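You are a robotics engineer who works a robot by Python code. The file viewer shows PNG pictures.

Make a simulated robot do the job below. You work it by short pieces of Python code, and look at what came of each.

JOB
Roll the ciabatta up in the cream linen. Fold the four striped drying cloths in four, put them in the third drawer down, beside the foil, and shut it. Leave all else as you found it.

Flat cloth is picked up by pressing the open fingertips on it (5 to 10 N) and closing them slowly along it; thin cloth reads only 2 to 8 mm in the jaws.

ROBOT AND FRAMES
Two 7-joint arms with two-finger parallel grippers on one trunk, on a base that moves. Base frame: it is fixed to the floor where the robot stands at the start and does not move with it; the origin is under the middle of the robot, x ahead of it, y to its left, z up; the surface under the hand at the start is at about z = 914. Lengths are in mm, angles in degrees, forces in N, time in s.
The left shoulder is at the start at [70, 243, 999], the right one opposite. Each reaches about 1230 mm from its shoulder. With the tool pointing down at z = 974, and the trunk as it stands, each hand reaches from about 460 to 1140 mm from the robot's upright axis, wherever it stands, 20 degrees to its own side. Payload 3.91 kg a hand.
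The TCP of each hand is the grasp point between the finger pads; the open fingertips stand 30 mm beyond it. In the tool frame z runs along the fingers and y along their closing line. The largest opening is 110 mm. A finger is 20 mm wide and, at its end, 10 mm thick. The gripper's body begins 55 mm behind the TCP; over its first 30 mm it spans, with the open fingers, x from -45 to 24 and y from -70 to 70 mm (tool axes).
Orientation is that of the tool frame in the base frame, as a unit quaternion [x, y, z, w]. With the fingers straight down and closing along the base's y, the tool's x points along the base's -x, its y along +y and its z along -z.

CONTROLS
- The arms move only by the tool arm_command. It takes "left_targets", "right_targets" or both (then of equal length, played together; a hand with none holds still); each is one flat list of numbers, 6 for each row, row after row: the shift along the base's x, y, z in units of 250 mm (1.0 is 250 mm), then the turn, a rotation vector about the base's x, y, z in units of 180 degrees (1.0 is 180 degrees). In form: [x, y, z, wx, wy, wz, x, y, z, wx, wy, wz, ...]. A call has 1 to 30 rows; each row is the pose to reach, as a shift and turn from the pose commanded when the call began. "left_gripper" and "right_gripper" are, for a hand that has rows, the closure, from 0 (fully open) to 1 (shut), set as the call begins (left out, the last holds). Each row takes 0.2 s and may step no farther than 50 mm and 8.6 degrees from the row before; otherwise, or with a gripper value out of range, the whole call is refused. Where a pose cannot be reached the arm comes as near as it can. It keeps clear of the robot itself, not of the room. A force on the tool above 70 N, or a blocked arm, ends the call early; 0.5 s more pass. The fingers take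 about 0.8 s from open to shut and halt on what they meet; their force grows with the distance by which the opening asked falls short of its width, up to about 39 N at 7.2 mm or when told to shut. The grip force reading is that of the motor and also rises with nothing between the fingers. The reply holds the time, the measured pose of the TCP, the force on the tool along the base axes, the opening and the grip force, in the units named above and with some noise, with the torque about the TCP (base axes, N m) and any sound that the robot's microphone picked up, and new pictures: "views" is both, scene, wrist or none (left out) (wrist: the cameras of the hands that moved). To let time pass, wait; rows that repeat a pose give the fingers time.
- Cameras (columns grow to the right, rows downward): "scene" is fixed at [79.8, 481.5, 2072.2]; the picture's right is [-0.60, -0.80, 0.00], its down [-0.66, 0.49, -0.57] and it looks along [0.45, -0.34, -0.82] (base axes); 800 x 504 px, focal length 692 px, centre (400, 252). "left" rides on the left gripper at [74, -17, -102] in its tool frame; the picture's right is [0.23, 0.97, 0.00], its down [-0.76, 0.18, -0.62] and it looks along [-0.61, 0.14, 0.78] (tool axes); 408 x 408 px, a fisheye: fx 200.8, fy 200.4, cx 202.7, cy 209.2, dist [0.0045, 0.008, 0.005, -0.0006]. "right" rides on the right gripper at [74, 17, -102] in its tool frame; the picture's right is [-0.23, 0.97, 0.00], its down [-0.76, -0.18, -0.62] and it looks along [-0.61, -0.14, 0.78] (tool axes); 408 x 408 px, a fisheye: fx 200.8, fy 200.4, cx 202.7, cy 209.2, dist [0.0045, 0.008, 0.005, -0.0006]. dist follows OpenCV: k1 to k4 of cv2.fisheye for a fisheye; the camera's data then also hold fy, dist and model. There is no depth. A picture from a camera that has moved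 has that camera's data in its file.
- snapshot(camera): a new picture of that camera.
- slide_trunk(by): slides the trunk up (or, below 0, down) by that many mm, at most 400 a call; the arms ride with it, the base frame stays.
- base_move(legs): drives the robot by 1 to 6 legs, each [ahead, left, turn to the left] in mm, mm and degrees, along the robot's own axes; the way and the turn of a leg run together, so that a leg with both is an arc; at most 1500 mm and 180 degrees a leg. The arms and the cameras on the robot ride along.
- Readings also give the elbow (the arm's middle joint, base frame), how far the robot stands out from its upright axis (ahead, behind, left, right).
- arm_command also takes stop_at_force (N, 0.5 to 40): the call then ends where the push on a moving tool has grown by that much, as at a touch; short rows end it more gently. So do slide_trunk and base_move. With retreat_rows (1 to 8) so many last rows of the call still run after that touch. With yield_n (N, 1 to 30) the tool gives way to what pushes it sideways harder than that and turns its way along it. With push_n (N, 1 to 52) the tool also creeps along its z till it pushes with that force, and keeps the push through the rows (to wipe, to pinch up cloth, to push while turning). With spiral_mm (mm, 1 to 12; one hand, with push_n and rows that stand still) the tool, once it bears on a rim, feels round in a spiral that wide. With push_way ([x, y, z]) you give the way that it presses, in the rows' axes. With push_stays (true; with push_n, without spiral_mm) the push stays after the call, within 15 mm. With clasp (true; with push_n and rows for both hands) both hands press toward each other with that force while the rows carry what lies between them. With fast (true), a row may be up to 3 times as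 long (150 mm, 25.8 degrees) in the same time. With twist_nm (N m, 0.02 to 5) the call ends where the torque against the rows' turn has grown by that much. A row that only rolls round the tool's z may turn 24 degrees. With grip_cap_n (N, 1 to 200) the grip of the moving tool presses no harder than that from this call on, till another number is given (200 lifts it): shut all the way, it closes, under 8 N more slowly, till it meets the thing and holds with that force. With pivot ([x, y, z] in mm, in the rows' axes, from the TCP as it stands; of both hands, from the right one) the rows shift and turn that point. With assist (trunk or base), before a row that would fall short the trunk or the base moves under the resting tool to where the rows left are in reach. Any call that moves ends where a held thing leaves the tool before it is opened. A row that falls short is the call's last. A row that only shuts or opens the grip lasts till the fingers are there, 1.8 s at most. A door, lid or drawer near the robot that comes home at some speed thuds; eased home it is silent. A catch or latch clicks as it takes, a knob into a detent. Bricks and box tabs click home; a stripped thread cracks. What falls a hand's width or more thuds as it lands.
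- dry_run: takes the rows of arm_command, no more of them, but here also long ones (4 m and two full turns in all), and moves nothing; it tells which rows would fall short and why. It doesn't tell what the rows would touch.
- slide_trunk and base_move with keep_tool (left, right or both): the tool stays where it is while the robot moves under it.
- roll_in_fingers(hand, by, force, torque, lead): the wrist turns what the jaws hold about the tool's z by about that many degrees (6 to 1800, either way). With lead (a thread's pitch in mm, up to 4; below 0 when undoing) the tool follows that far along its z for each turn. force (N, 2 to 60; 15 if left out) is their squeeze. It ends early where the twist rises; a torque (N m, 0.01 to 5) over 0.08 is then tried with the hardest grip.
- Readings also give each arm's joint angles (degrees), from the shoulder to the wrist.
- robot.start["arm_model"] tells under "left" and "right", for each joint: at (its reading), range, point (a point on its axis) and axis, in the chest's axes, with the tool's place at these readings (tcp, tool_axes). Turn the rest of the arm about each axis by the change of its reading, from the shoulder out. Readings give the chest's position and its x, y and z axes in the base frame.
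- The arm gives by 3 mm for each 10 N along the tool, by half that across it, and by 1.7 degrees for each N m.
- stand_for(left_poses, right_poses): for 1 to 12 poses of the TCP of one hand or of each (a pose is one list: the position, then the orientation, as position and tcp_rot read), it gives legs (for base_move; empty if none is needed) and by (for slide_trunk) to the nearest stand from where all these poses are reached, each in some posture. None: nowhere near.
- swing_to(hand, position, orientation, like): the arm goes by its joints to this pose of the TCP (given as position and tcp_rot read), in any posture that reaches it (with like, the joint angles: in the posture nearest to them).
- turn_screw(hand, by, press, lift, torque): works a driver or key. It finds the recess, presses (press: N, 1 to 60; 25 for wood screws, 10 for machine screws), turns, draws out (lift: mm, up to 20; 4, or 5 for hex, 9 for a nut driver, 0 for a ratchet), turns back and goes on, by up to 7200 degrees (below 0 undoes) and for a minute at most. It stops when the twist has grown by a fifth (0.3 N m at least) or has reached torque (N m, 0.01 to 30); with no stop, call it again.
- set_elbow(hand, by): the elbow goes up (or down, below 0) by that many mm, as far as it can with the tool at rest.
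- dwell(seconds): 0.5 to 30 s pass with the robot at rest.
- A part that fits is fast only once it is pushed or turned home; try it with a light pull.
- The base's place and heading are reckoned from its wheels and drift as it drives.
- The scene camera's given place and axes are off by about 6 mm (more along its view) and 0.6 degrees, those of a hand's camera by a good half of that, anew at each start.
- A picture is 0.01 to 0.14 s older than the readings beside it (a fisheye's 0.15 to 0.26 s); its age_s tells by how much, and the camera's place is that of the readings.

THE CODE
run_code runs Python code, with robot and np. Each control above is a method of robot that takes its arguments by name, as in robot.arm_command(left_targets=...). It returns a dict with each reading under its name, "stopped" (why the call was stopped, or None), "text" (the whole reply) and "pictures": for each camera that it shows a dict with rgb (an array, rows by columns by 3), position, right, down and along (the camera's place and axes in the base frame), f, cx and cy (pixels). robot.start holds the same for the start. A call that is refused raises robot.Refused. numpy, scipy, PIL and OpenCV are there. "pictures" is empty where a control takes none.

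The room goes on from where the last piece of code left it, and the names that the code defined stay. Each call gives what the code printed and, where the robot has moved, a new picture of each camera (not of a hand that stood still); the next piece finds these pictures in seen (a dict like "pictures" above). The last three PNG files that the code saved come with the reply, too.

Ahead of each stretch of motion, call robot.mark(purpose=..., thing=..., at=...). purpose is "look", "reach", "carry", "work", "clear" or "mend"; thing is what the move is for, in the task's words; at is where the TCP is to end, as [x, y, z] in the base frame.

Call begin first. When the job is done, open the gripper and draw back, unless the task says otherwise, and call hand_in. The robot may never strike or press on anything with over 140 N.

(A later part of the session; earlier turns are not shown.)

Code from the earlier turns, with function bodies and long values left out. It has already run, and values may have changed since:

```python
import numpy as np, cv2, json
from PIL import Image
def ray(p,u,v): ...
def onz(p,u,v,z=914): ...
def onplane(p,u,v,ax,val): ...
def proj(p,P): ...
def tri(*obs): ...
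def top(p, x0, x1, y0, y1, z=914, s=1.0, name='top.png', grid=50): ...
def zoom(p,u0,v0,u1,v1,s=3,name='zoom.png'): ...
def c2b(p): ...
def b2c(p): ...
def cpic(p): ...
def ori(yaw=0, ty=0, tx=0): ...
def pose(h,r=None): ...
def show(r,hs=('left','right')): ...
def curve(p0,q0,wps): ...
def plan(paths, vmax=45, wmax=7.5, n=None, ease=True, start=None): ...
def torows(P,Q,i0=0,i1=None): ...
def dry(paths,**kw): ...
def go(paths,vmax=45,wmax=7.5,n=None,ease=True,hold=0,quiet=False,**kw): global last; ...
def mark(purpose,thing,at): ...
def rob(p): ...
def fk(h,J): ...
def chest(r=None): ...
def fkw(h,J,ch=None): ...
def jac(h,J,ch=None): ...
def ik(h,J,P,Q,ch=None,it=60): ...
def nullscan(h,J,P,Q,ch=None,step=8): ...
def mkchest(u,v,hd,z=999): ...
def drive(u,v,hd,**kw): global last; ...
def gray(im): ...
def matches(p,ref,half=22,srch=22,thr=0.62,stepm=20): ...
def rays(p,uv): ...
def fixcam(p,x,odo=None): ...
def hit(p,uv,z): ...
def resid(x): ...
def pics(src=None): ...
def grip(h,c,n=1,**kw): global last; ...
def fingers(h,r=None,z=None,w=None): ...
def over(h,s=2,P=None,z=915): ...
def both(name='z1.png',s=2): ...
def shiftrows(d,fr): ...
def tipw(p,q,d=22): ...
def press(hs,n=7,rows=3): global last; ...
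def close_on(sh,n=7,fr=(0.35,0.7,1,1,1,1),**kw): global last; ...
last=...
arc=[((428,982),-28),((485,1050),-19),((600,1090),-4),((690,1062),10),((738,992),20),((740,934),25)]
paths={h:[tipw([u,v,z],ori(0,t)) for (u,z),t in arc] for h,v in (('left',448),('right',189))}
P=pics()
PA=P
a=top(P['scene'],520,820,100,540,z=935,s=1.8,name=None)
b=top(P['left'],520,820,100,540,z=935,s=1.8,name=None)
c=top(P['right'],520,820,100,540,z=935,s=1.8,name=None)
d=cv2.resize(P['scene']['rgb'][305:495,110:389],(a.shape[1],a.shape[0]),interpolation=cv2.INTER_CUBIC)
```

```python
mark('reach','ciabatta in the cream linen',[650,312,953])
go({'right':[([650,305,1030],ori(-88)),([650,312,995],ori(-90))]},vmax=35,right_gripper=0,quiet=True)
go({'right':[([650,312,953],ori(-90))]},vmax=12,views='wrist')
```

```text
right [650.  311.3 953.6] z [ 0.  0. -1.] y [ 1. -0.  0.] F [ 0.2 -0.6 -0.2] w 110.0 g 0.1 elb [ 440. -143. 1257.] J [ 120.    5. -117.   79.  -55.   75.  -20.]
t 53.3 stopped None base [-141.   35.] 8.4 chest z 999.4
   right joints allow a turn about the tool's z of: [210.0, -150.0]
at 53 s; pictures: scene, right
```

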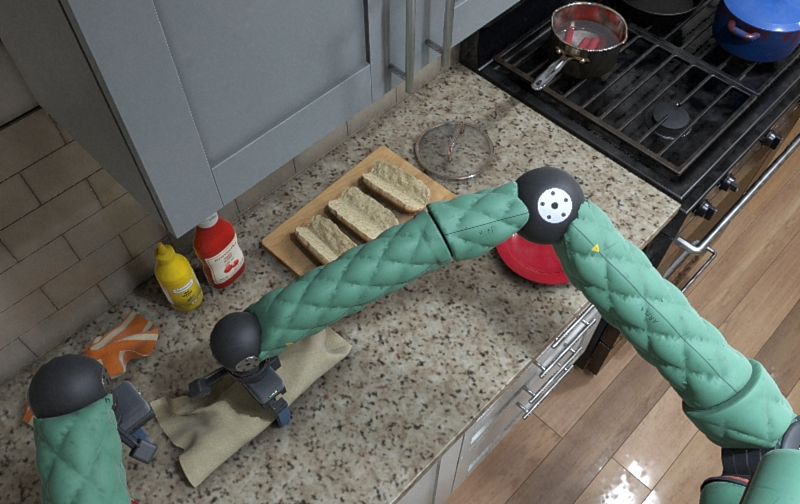

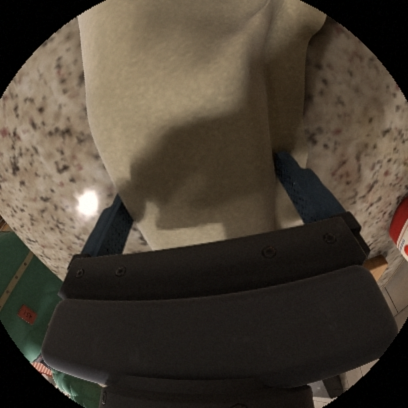

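```python
grip('right',1,grip_cap_n=7.5)
mark('carry','ciabatta in the cream linen',[545,-20,1010])
go({'right':[([648,308,1000],ori(-90)),([620,250,1025],ori(-90))]},vmax=22)
```

```text
right [650.5 312.3 953.6] z [ 0. -0. -1.] y [ 1. -0.  0.] F [-0.5 -0.2 -0.1] w 85.0 g 6.8 elb [ 440. -141. 1256.] J [ 120.    5. -117.   78.  -55.   75.  -20.]
t 55.4 stopped None base [-141.   35.] 8.4 chest z 999.4
   right joints allow a turn about the tool's z of: [210.0, -150.0]
right [ 619.7  249.9 1024.6] z [-0.  0. -1.] y [ 1.  0. -0.] F [-0.2 -0.1 -2. ] w 84.7 g 5.5 elb [ 417. -212. 1300.] J [ 126.   12. -115.   86.  -54.   78.  -19.]
t 57.4 stopped None base [-141.   35.] 8.4 chest z 999.4
   right joints allow a turn about the tool's z of: [210.0, -160.0]
at 57 s; pictures: scene, right
```

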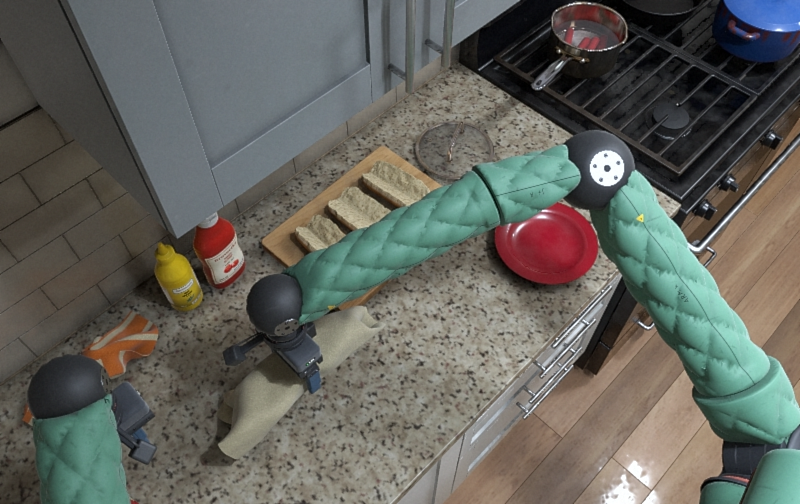

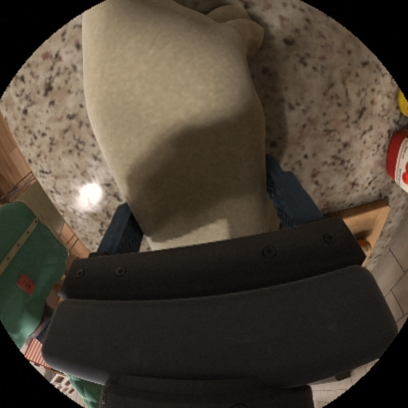

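```python
mark('carry','ciabatta in the cream linen',[612,-22,956])
go({'right':[([540,60,1025],ori(-90)),([522,-18,1015],ori(-90)),([548,-22,985],ori(-90)),([580,-22,969],ori(-90)),([611,-22,963],ori(-90))]},vmax=24,quiet=True)
go({'right':[([613,-22,950],ori(-90))]},vmax=4,stop_at_force=3)
```

```text
right [612.5 -21.7 953.8] z [-0.  0. -1.] y [ 1.  0. -0.] F [-0.3  0.3 -1.4] w 85.2 g 6.6 elb [ 364. -451. 1263.] J [ 129.   38. -124.  108.  -63.   75.  -25.]
t 64.2 stopped stopped in row 5 (right hand): the force on the tool changed by as much as was asked; the commanded pose now lies on the row's line, as far along as the tool got base [-141.   35.] 8.4 chest z 999.1
   right joints allow a turn about the tool's z of: [210.0, -150.0] | stopped in row 5 (right hand): the force on the tool changed by as much as was asked; the commanded pose now lies on the row's line, as far along as the tool got
at 64 s; pictures: scene, right
```

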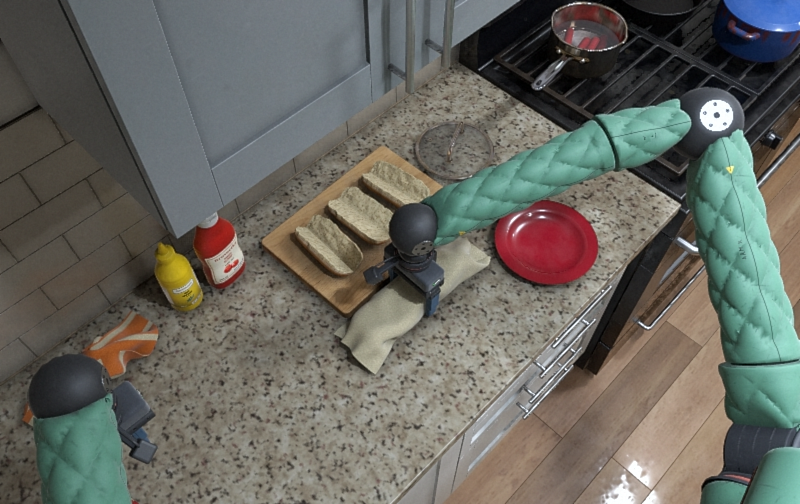

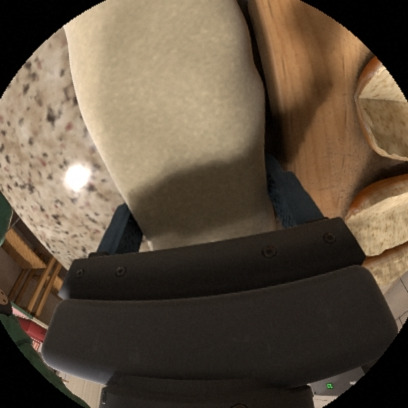

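```python
mark('clear','ciabatta in the cream linen',[520,150,1100])
grip('right',0.125,grip_cap_n=200)
go({'right':[([612,-22,1005],ori(-90)),([570,80,1080],ori(-80)),([520,220,1120],ori(-60))]},vmax=35)
```

```text
right [612.6 -21.5 953.5] z [-0.  0. -1.] y [ 1.  0. -0.] F [-0.4  0.1 -0.3] w 96.1 g 0.0 elb [ 364. -450. 1263.] J [ 129.   38. -124.  107.  -63.   75.  -25.]
t 64.7 stopped None base [-141.   35.] 8.4 chest z 999.1
   right joints allow a turn about the tool's z of: [210.0, -150.0]
right [ 519.6  219.9 1119.9] z [ 0.01 -0.   -1.  ] y [0.87 0.5  0.01] F [-0.  -0.3 -0.1] w 96.1 g 0.0 elb [ 379. -270. 1343.] J [ 132.   18. -107.   96.  -52.   84.  -41.]
t 67.7 stopped None base [-141.   35.] 8.4 chest z 999.6
   right joints allow a turn about the tool's z of: [240.0, -140.0]
at 68 s; pictures: scene, right
```

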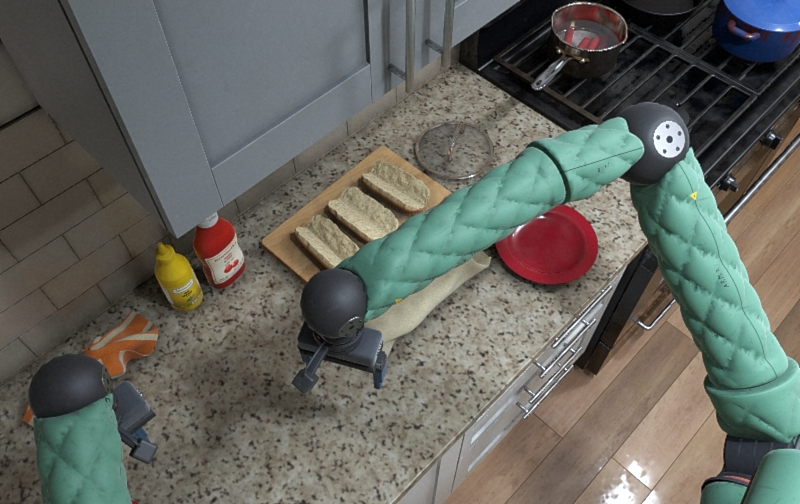

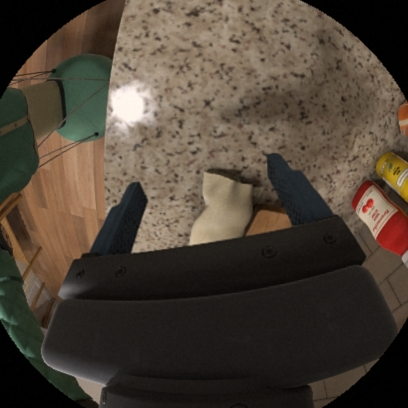

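```python
mark('reach','blue striped cloth',[600,640,1010])
go({'left':[([600,640,1020],ori(0))]},vmax=35,left_gripper=0.45,views='wrist')
P=pics(last['pictures']); PB=P
Image.fromarray(over('left',3,P)).save('z1.png')
a=top(P['left'],400,760,540,840,z=920,s=2.5,name=None);b=top(PA['left'],400,760,540,840,z=920,s=2.5,name=None)
Image.fromarray(np.hstack([a,b])).save('top.png')
```

```text
left [ 600.7  640.7 1019.4] z [ 0. -0. -1.] y [ 0.  1. -0.] F [0.2 0.1 0.2] w 60.2 g 0.0 elb [ 111.  761. 1144.] J [ 119.   58. -108.   87.  104.  -97.   19.]
t 70.0 stopped None base [-141.   35.] 8.4 chest z 999.3
   left joints allow a turn about the tool's z of: [190.0, -150.0]
at 70 s; pictures: scene, left, z1.png, top.png
```

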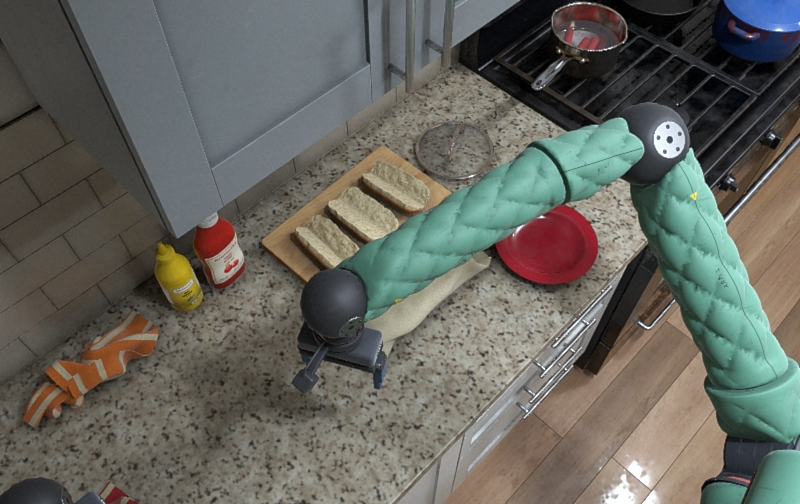

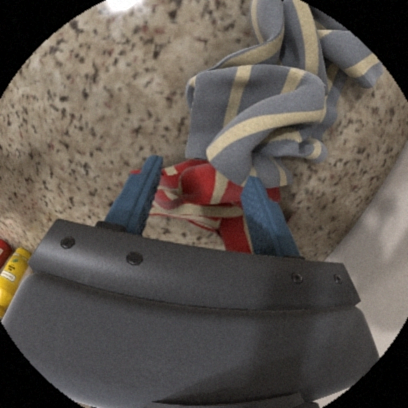

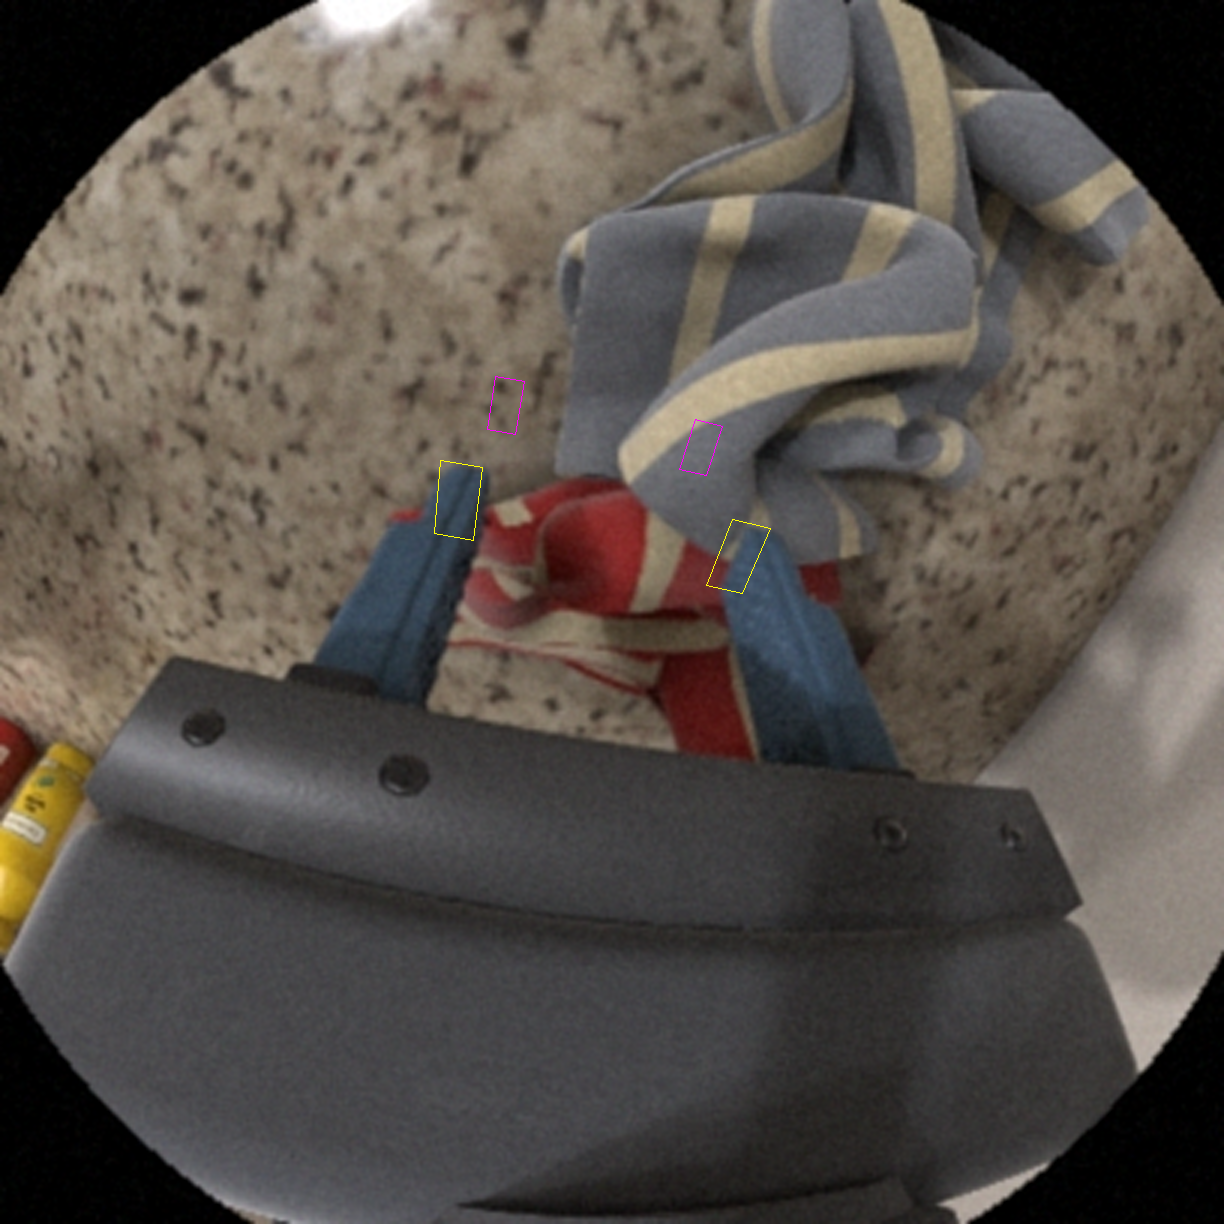

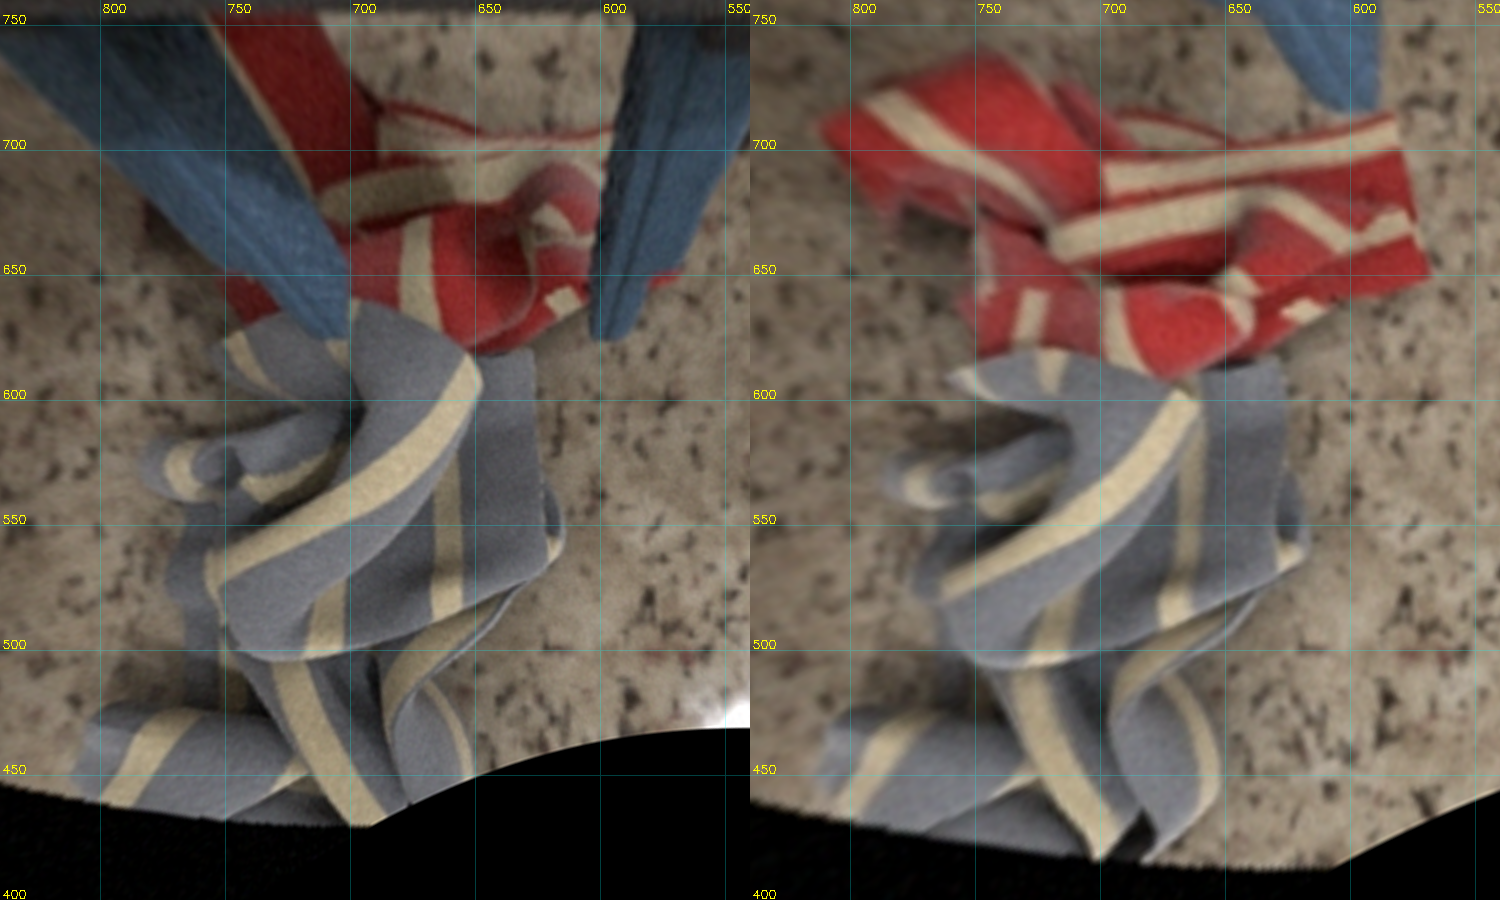

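```python
mark('reach','blue striped cloth',[588,636,948])
go({'left':[([590,636,990],ori(-80)),([588,636,953],ori(-90))]},vmax=20,wmax=8,left_gripper=0.67,views='wrist')
P=pics(last['pictures']); Image.fromarray(over('left',3,P)).save('z1.png')
```

```text
left [587.7 636.  952.4] z [-0.  0. -1.] y [ 1.  0. -0.] F [-0.1  0.3  1.1] w 36.0 g 0.1 elb [ 101.  776. 1107.] J [ 113.   61. -106.   91.  101.  -94.  -69.]
t 73.0 stopped None base [-141.   35.] 8.4 chest z 999.7
   left joints allow a turn about the tool's z of: [100.0, -240.0]
at 73 s; pictures: scene, left, z1.png
```

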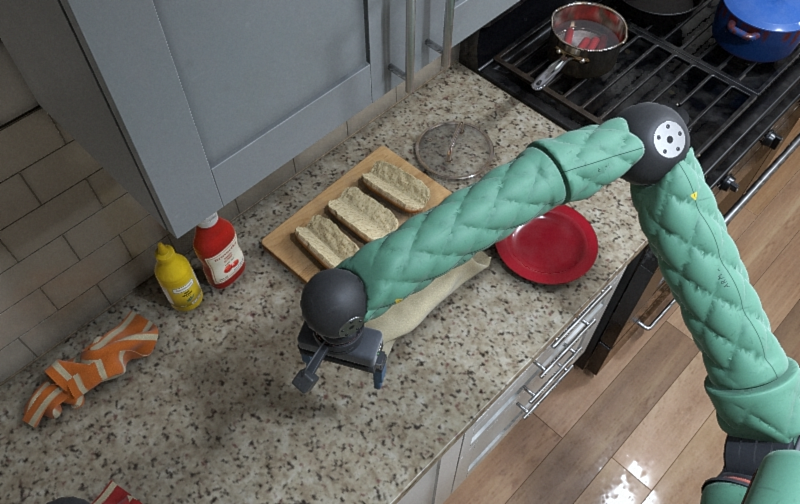

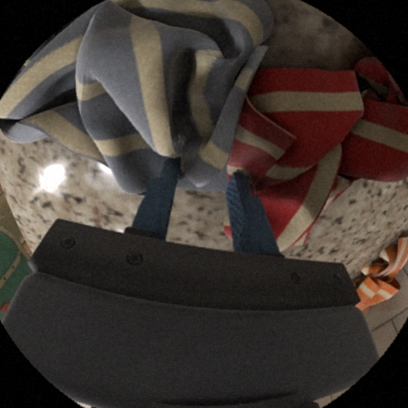

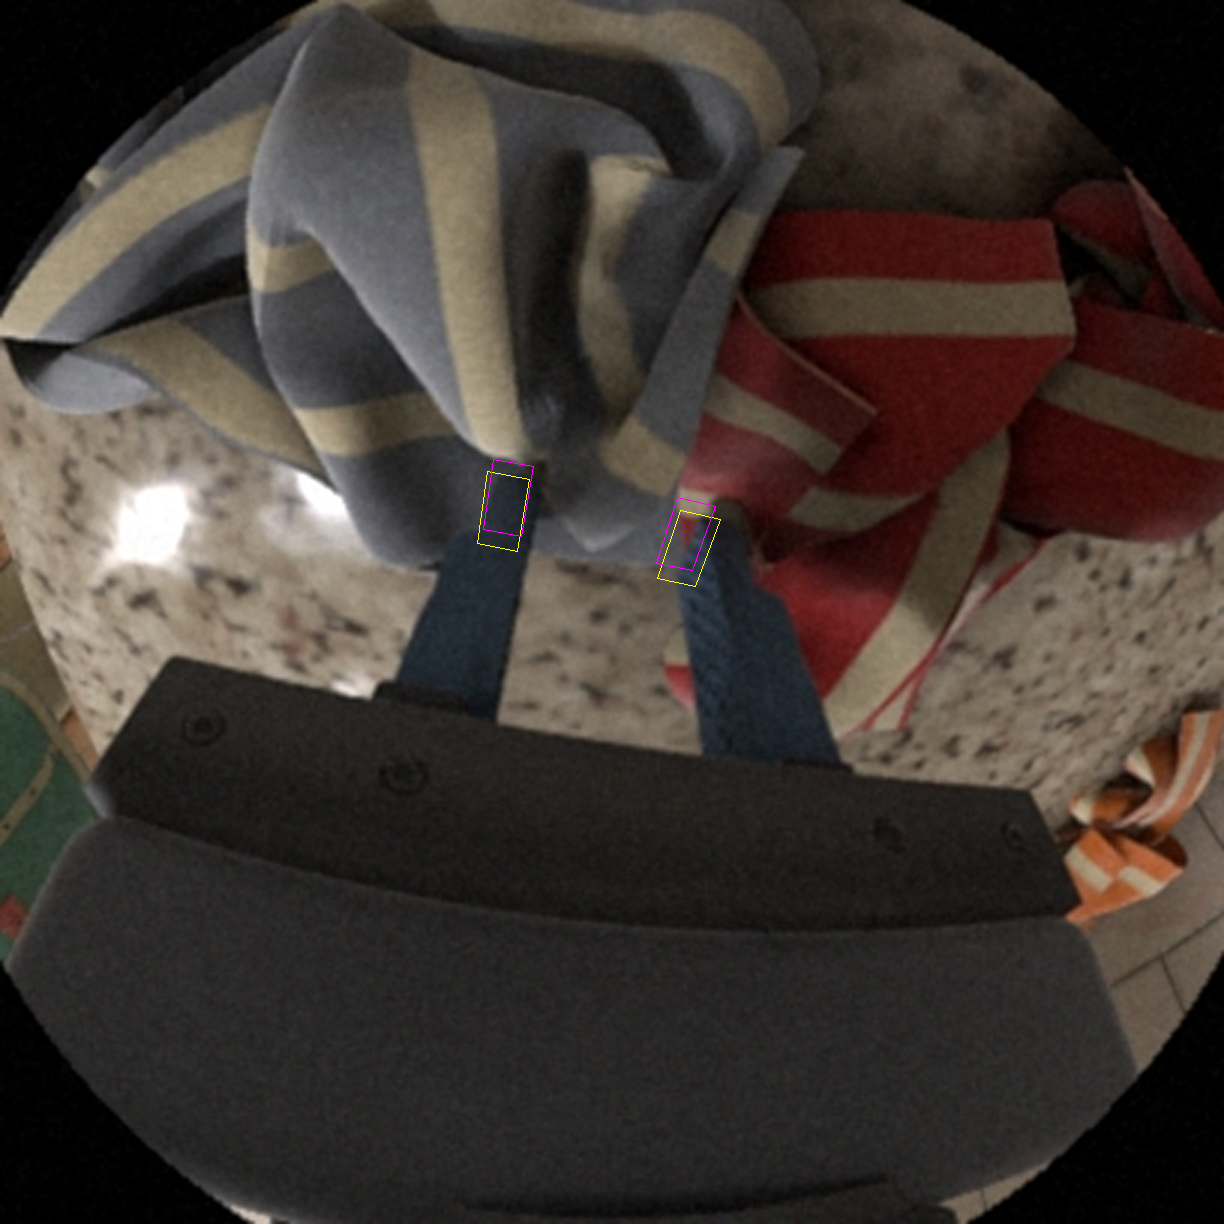

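```python
print(tri((PB['left'],206.5,156.5),(PA['left'],295,121)),tri((PB['left'],185,157),(PA['left'],273.5,125)))
mark('mend','blue striped cloth',[586,600,985])
q=ori(-90,0,35)
go({'left':[([587,630,980],ori(-90,0,8)),tipw([586,618,955],q,30)]},vmax=18,views='wrist',left_gripper=0.71)
P=pics(last['pictures']); Image.fromarray(over('left',3,P)).save('z1.png')
top(P['left'],500,700,560,760,z=920,s=4,name='top.png',grid=20)
```

```text
(array([596.7, 644.4, 958.8]), [1.3, 1.3]) (array([616.9, 627.8, 927.1]), [0.2, 0.2])
left [585.8 600.9 980.3] z [ 0.01  0.57 -0.82] y [ 1.   -0.01  0.01] F [-0.8  0.3 -0.4] w 32.1 g 0.2 elb [ 142.  740. 1160.] J [ 120.   53. -115.  100.   77. -106.  -59.]
t 75.0 stopped None base [-141.   35.] 8.4 chest z 999.1
   left joints allow a turn about the tool's z of: [110.0, -230.0]
at 75 s; pictures: scene, left, z1.png, top.png
```

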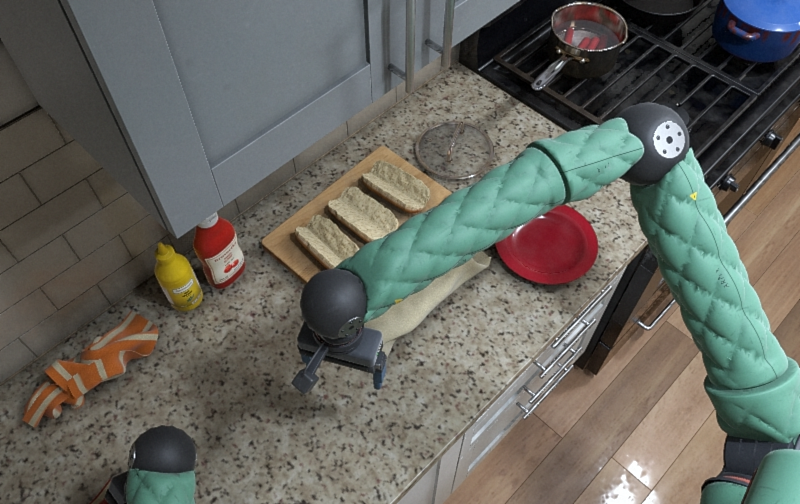

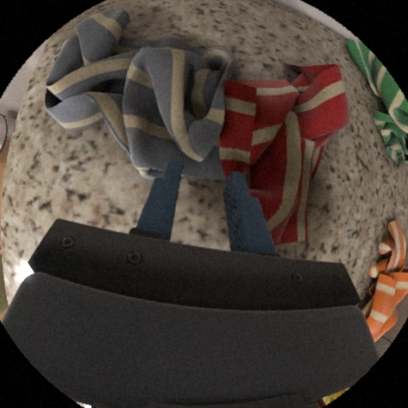

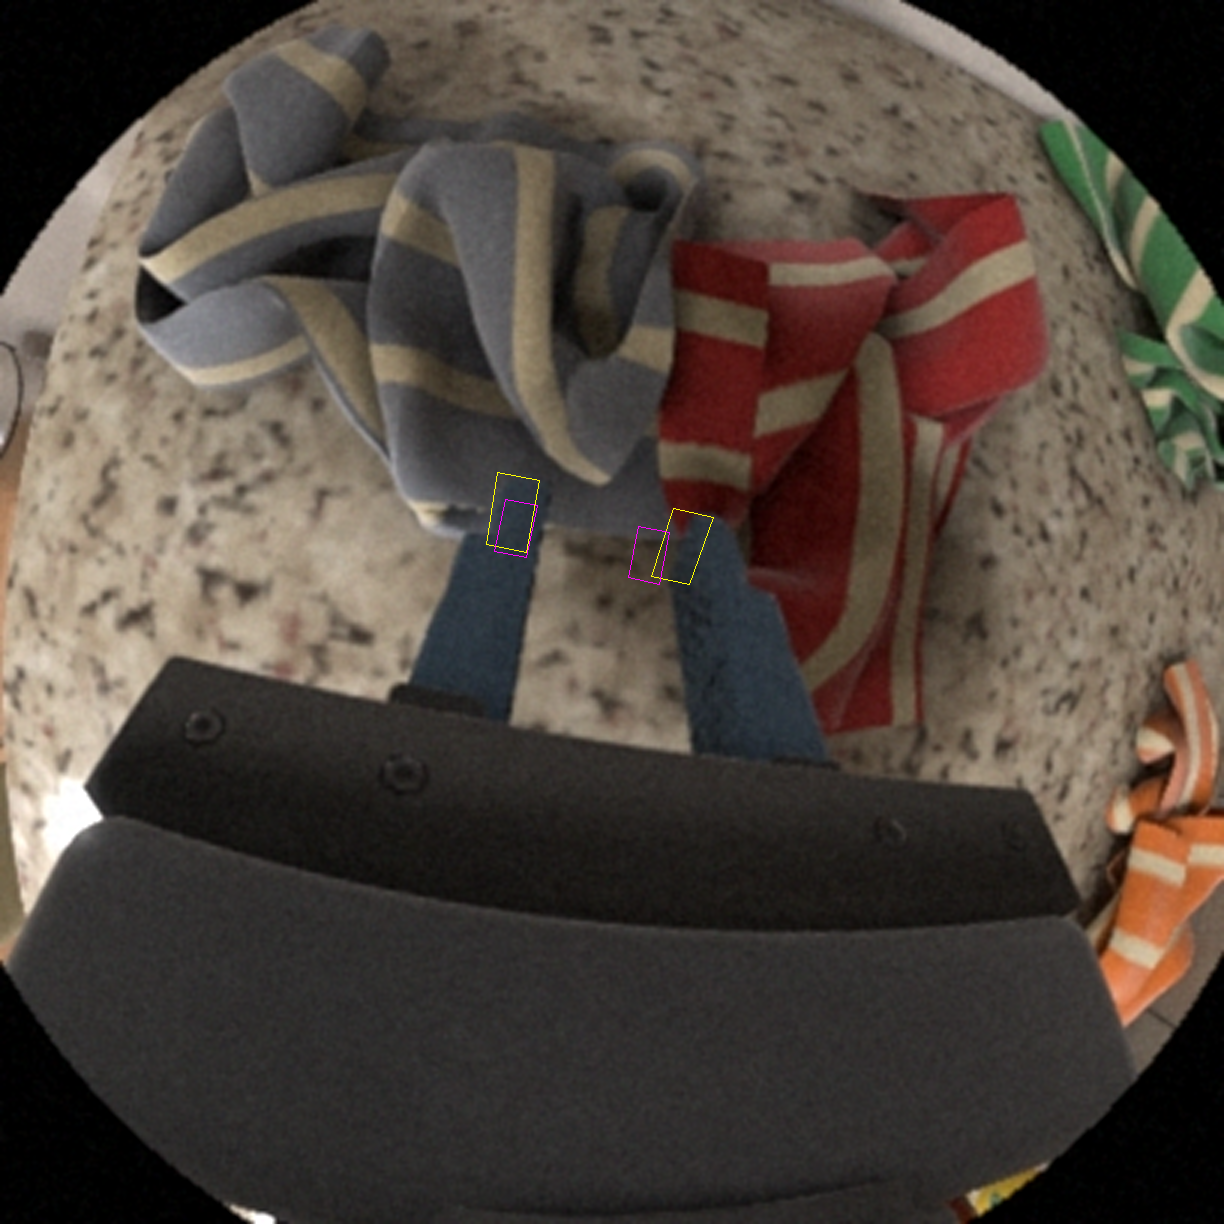

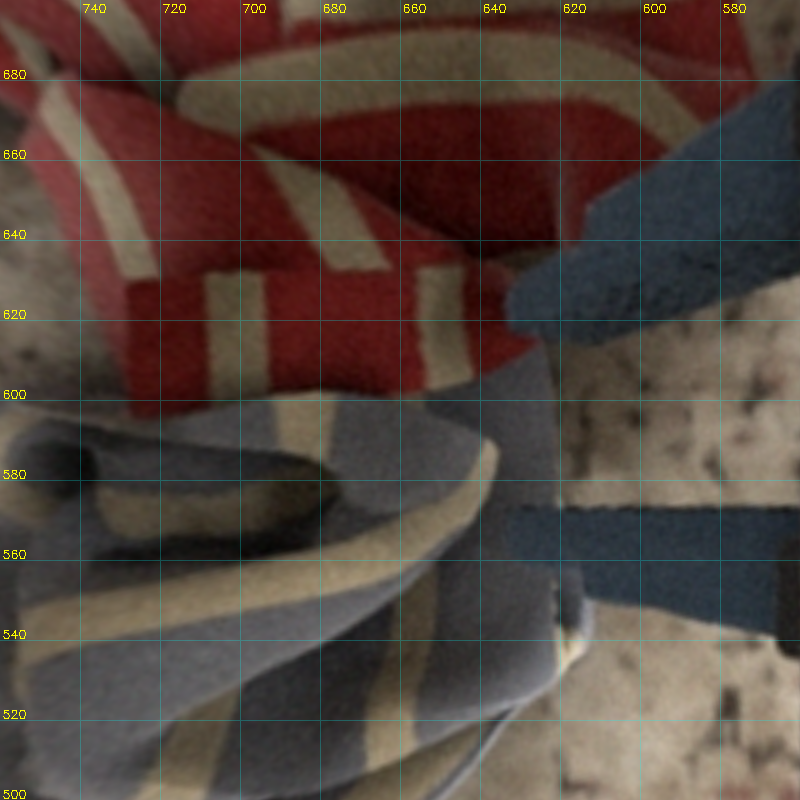

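```python
mark('reach','blue striped cloth',[585,618,947])
go({'left':[tipw([585,635,924],q,30)]},vmax=12,quiet=True)
press(['left'],6)
close_on({'left':[8,0,0]},6,views='wrist')
P=pics(last['pictures']); zoom(P['left'],100,60,308,240,5,'z1.png')
```

```text
left [585.2 617.1 947. ] z [-0.01  0.58 -0.82] y [ 1.  0. -0.] F [-1.5  0.1  7.2] w 32.1 g 0.6 elb [ 140.  747. 1144.] J [ 118.   54. -115.  100.   75. -104.  -59.]
t 77.0 stopped None base [-141.   35.] 8.4 chest z 999.2
   left joints allow a turn about the tool's z of: [110.0, -230.0]
left [593.6 617.4 947.1] z [-0.01  0.58 -0.82] y [ 1.    0.   -0.01] F [-2.   0.5  5.5] w 1.9 g 34.6 elb [ 148.  742. 1144.] J [ 117.   54. -115.   99.   75. -104.  -60.]
t 78.5 stopped None base [-141.   35.] 8.4 chest z 999.2
   left joints allow a turn about the tool's z of: [110.0, -230.0]
at 79 s; pictures: scene, left, z1.png
```

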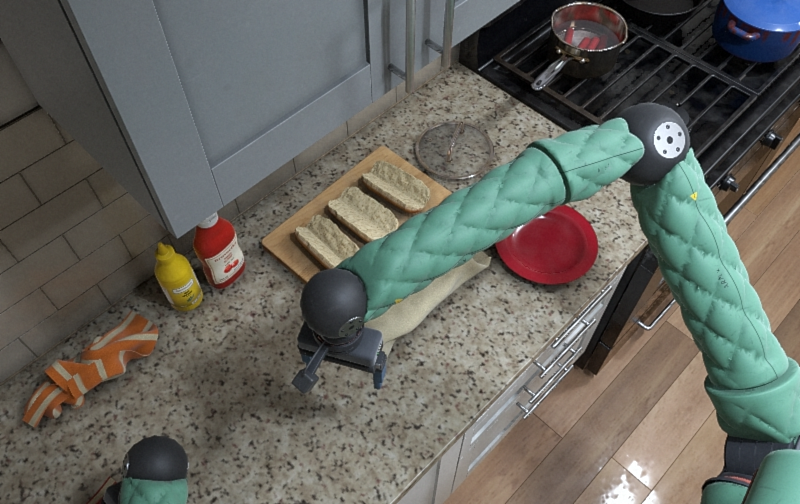

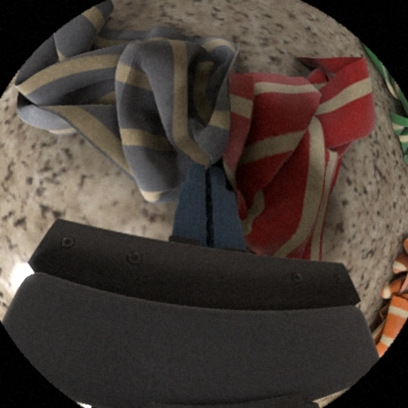

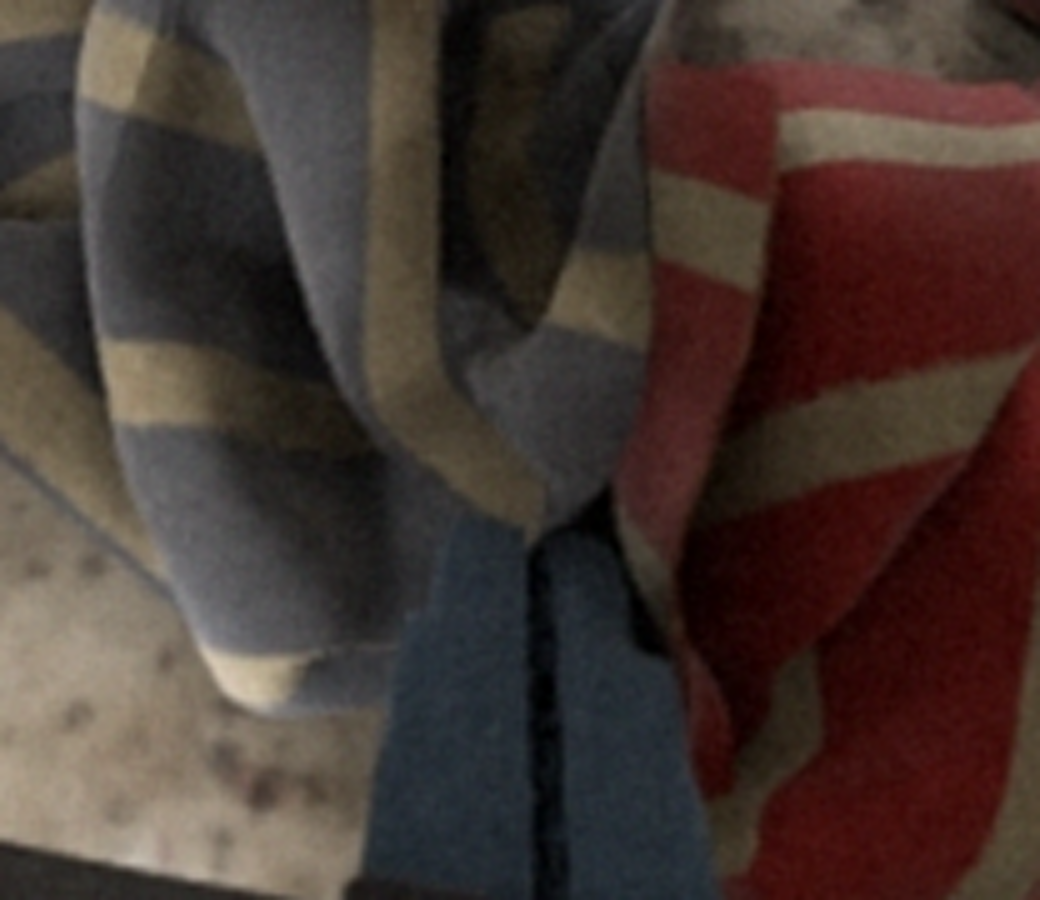

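```python
paths={'left':[([588,605,1005],ori(-90,0,32)),([565,530,1130],ori(-50,-10,15)),([540,430,1230],ori(0,-35,0))],
       'right':[([520,205,1110],ori(-66,0,10)),([520,180,1075],ori(-80,0,40)),([520,150,1040],ori(-90,0,65))]}
dry(paths)
mark('work','blue striped cloth',[540,430,1430])
go(paths,vmax=35,right_gripper=0.35)
```

```text
dry 16 every row is in reach
left [ 538.4  430.2 1228.4] z [ 0.57  0.   -0.82] y [-0.  1.  0.] F [ 0.5 -0.2 -0.2] w 1.7 g 34.3 elb [  89.  751. 1199.] J [128.  57. -92. 109.  94. -86.  45.]
right [ 520.6  149.6 1040.6] z [-0.    0.91 -0.42] y [ 1.   -0.   -0.01] F [-0.3  0.1  0.7] w 71.1 g 0.1 elb [ 385. -509. 1138.] J [ 112.   47. -101.  120.  -51.   25.  -27.]
t 83.3 stopped None base [-141.   35.] 8.4 chest z 999.2
   left joints allow a turn about the tool's z of: [210.0, -120.0] | right joints allow a turn about the tool's z of: [290.0, -160.0]
at 84 s; pictures: scene, right, left
```

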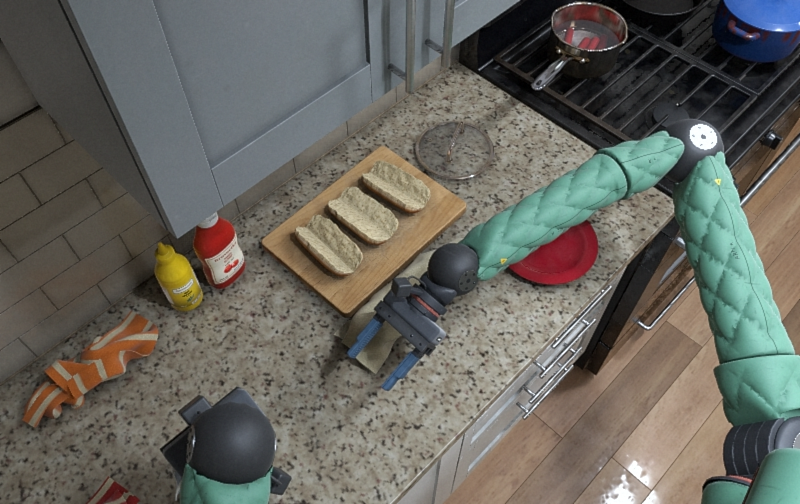

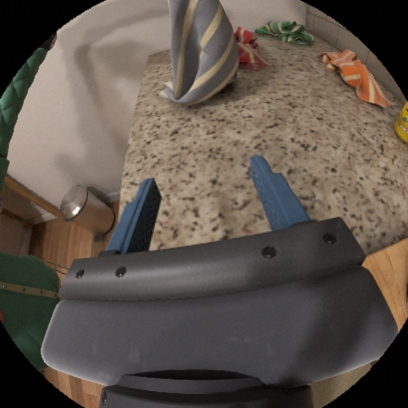

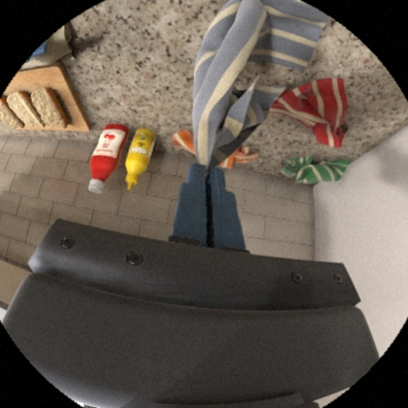

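```python
last=robot.slide_trunk(by=230); show(last)
```

```text
left [ 539.8  430.7 1456.6] z [ 0.57  0.01 -0.82] y [-0.01  1.    0.  ] F [ 0.4 -0.3 -0.3] w 1.7 g 34.4 elb [  87.  751. 1431.] J [128.  57. -93. 109.  94. -86.  45.]
right [ 521.5  149.9 1269.4] z [-0.    0.91 -0.42] y [ 1.    0.   -0.01] F [0.2 0.1 0.5] w 71.1 g 0.1 elb [ 383. -510. 1370.] J [ 112.   47. -101.  120.  -51.   24.  -27.]
t 87.5 stopped None base [-141.   35.] 8.4 chest z 1229.5
at 88 s; pictures: scene, right, left
```

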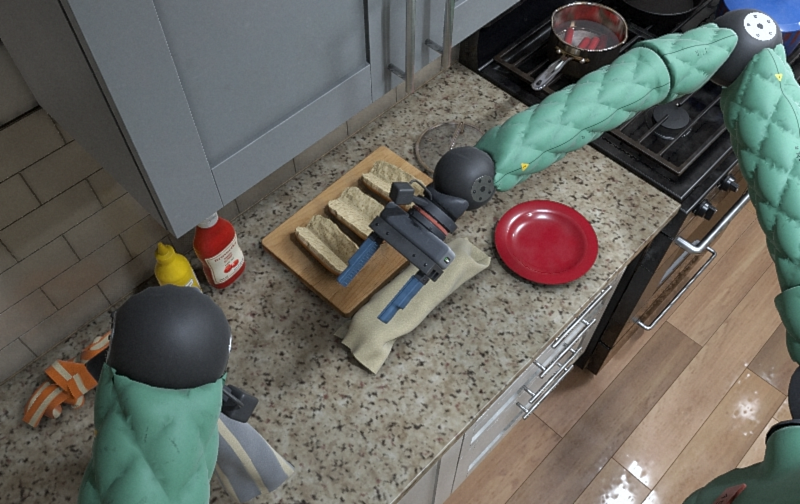

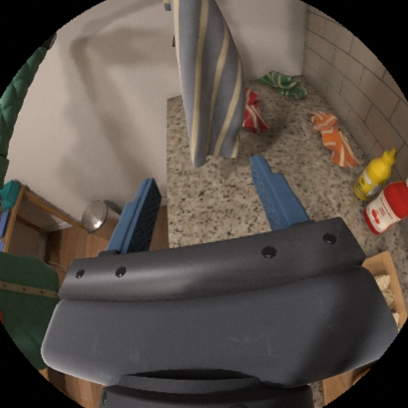

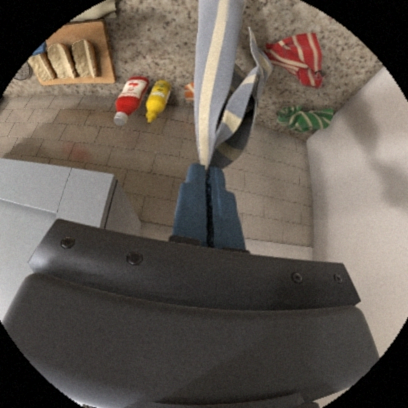

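```python
P=pics(); PC=P
a=cv2.resize(P['right']['rgb'][0:180,150:280],None,fx=5,fy=5,interpolation=cv2.INTER_CUBIC)
b=cv2.resize(P['left']['rgb'][0:180,170:300],None,fx=5,fy=5,interpolation=cv2.INTER_CUBIC)
c=cv2.resize(P['scene']['rgb'][384:504,200:310],(825,900),interpolation=cv2.INTER_CUBIC)
Image.fromarray(np.hstack([a,b,c])).save('z1.png')
print(onplane(P['right'],197,167,1,420),onplane(P['right'],237,158,1,420),onplane(P['right'],200,0,1,420))
zoom(P['scene'],320,220,520,390,5,'z2.png')
```

```text
[468.1 420.  973.9] [574.8 420.  977.2] [ 562.2  420.  1348.6]
at 88 s; pictures: z2.png
```

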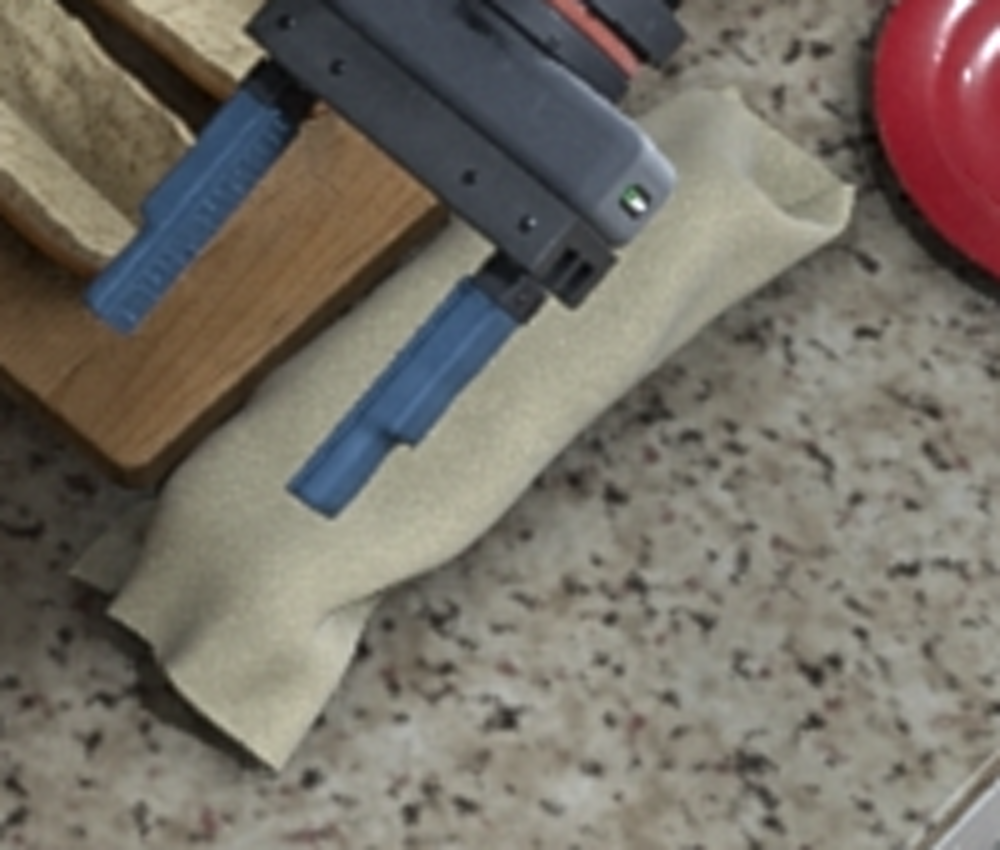

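```python
Image.fromarray(np.hstack([a,b])).save('z1.png')
Image.fromarray(c).save('z2.png')
```

```text
at 88 s; pictures: z1.png, z2.png
```

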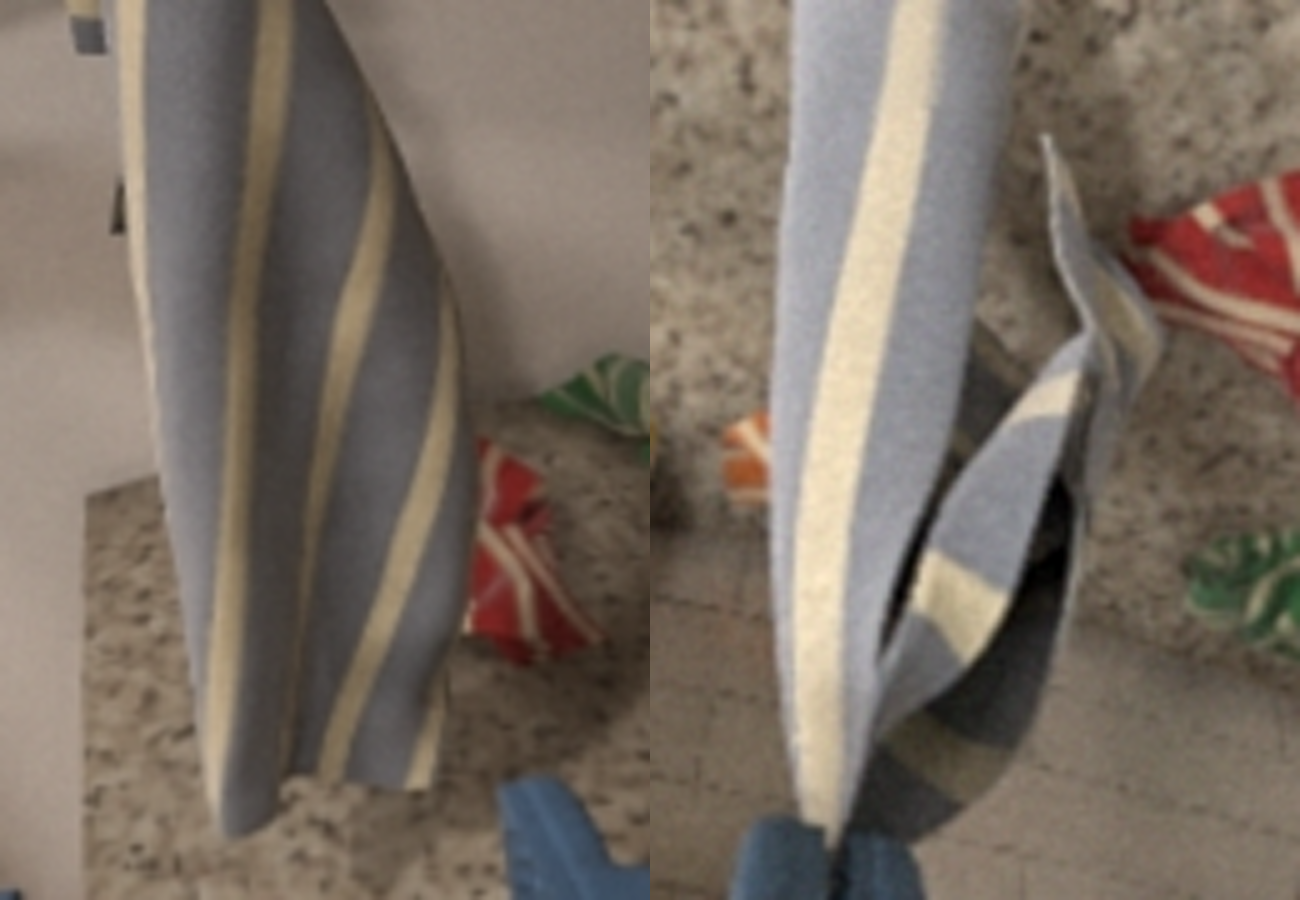

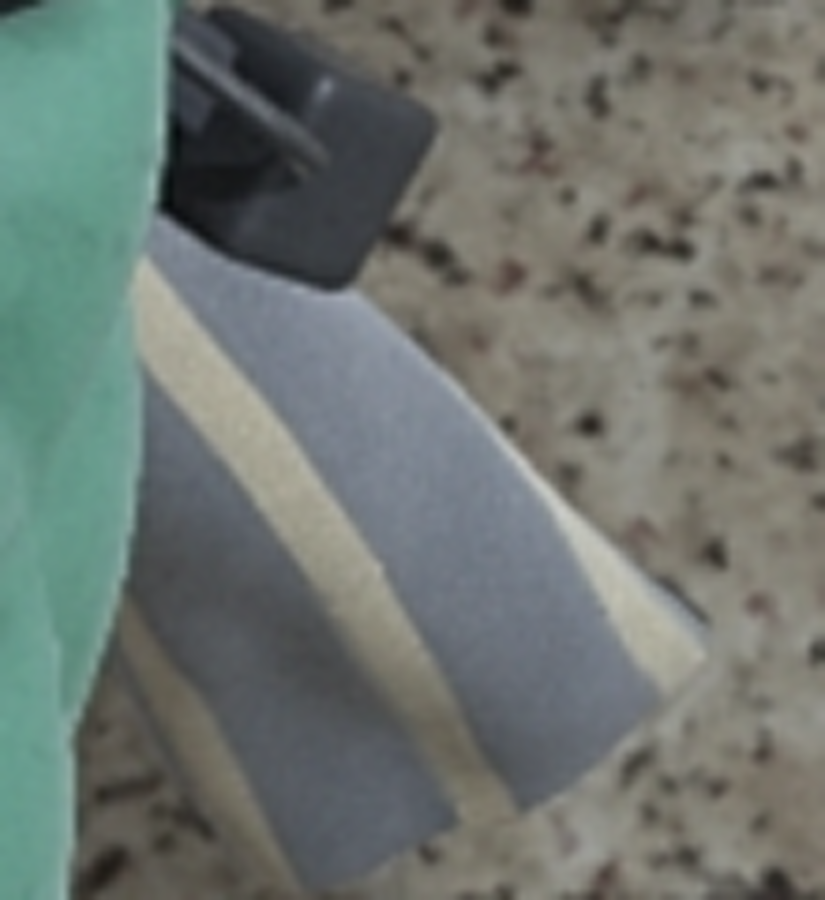

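```python
print('bottom',tri((P['right'],195,166.5),(P['scene'],293.5,471.5)))
print('free corner',tri((P['right'],165,10),(P['left'],249,26.5)))
print('pinch',pose('left')[0]+pose('left')[1].apply([0,0,25]))
for px in [(197,167),(216,156),(236,158)]:
    print(px,[onplane(P['right'],*px,1,v) for v in (350,400,450)])
```

```text
bottom (array([ 476.1,  366.3, 1042.3]), [0.3, 0.3])
free corner (array([ 496. ,  441.7, 1340. ]), [14.8, 14.8])
pinch [ 554.09909943  430.88936724 1436.0758632 ]
(197, 167) [array([ 482.9,  350. , 1058.6]), array([472.3, 400. , 998.1]), array([461.8, 450. , 937.7])]
(216, 156) [array([ 526.6,  350. , 1079.8]), array([ 524.3,  400. , 1023.4]), array([522., 450., 967.])]
(236, 158) [array([ 565.2,  350. , 1061.7]), array([ 570.2,  400. , 1001.9]), array([575.2, 450. , 942. ])]
at 88 s; pictures: none, as the robot has not moved
```

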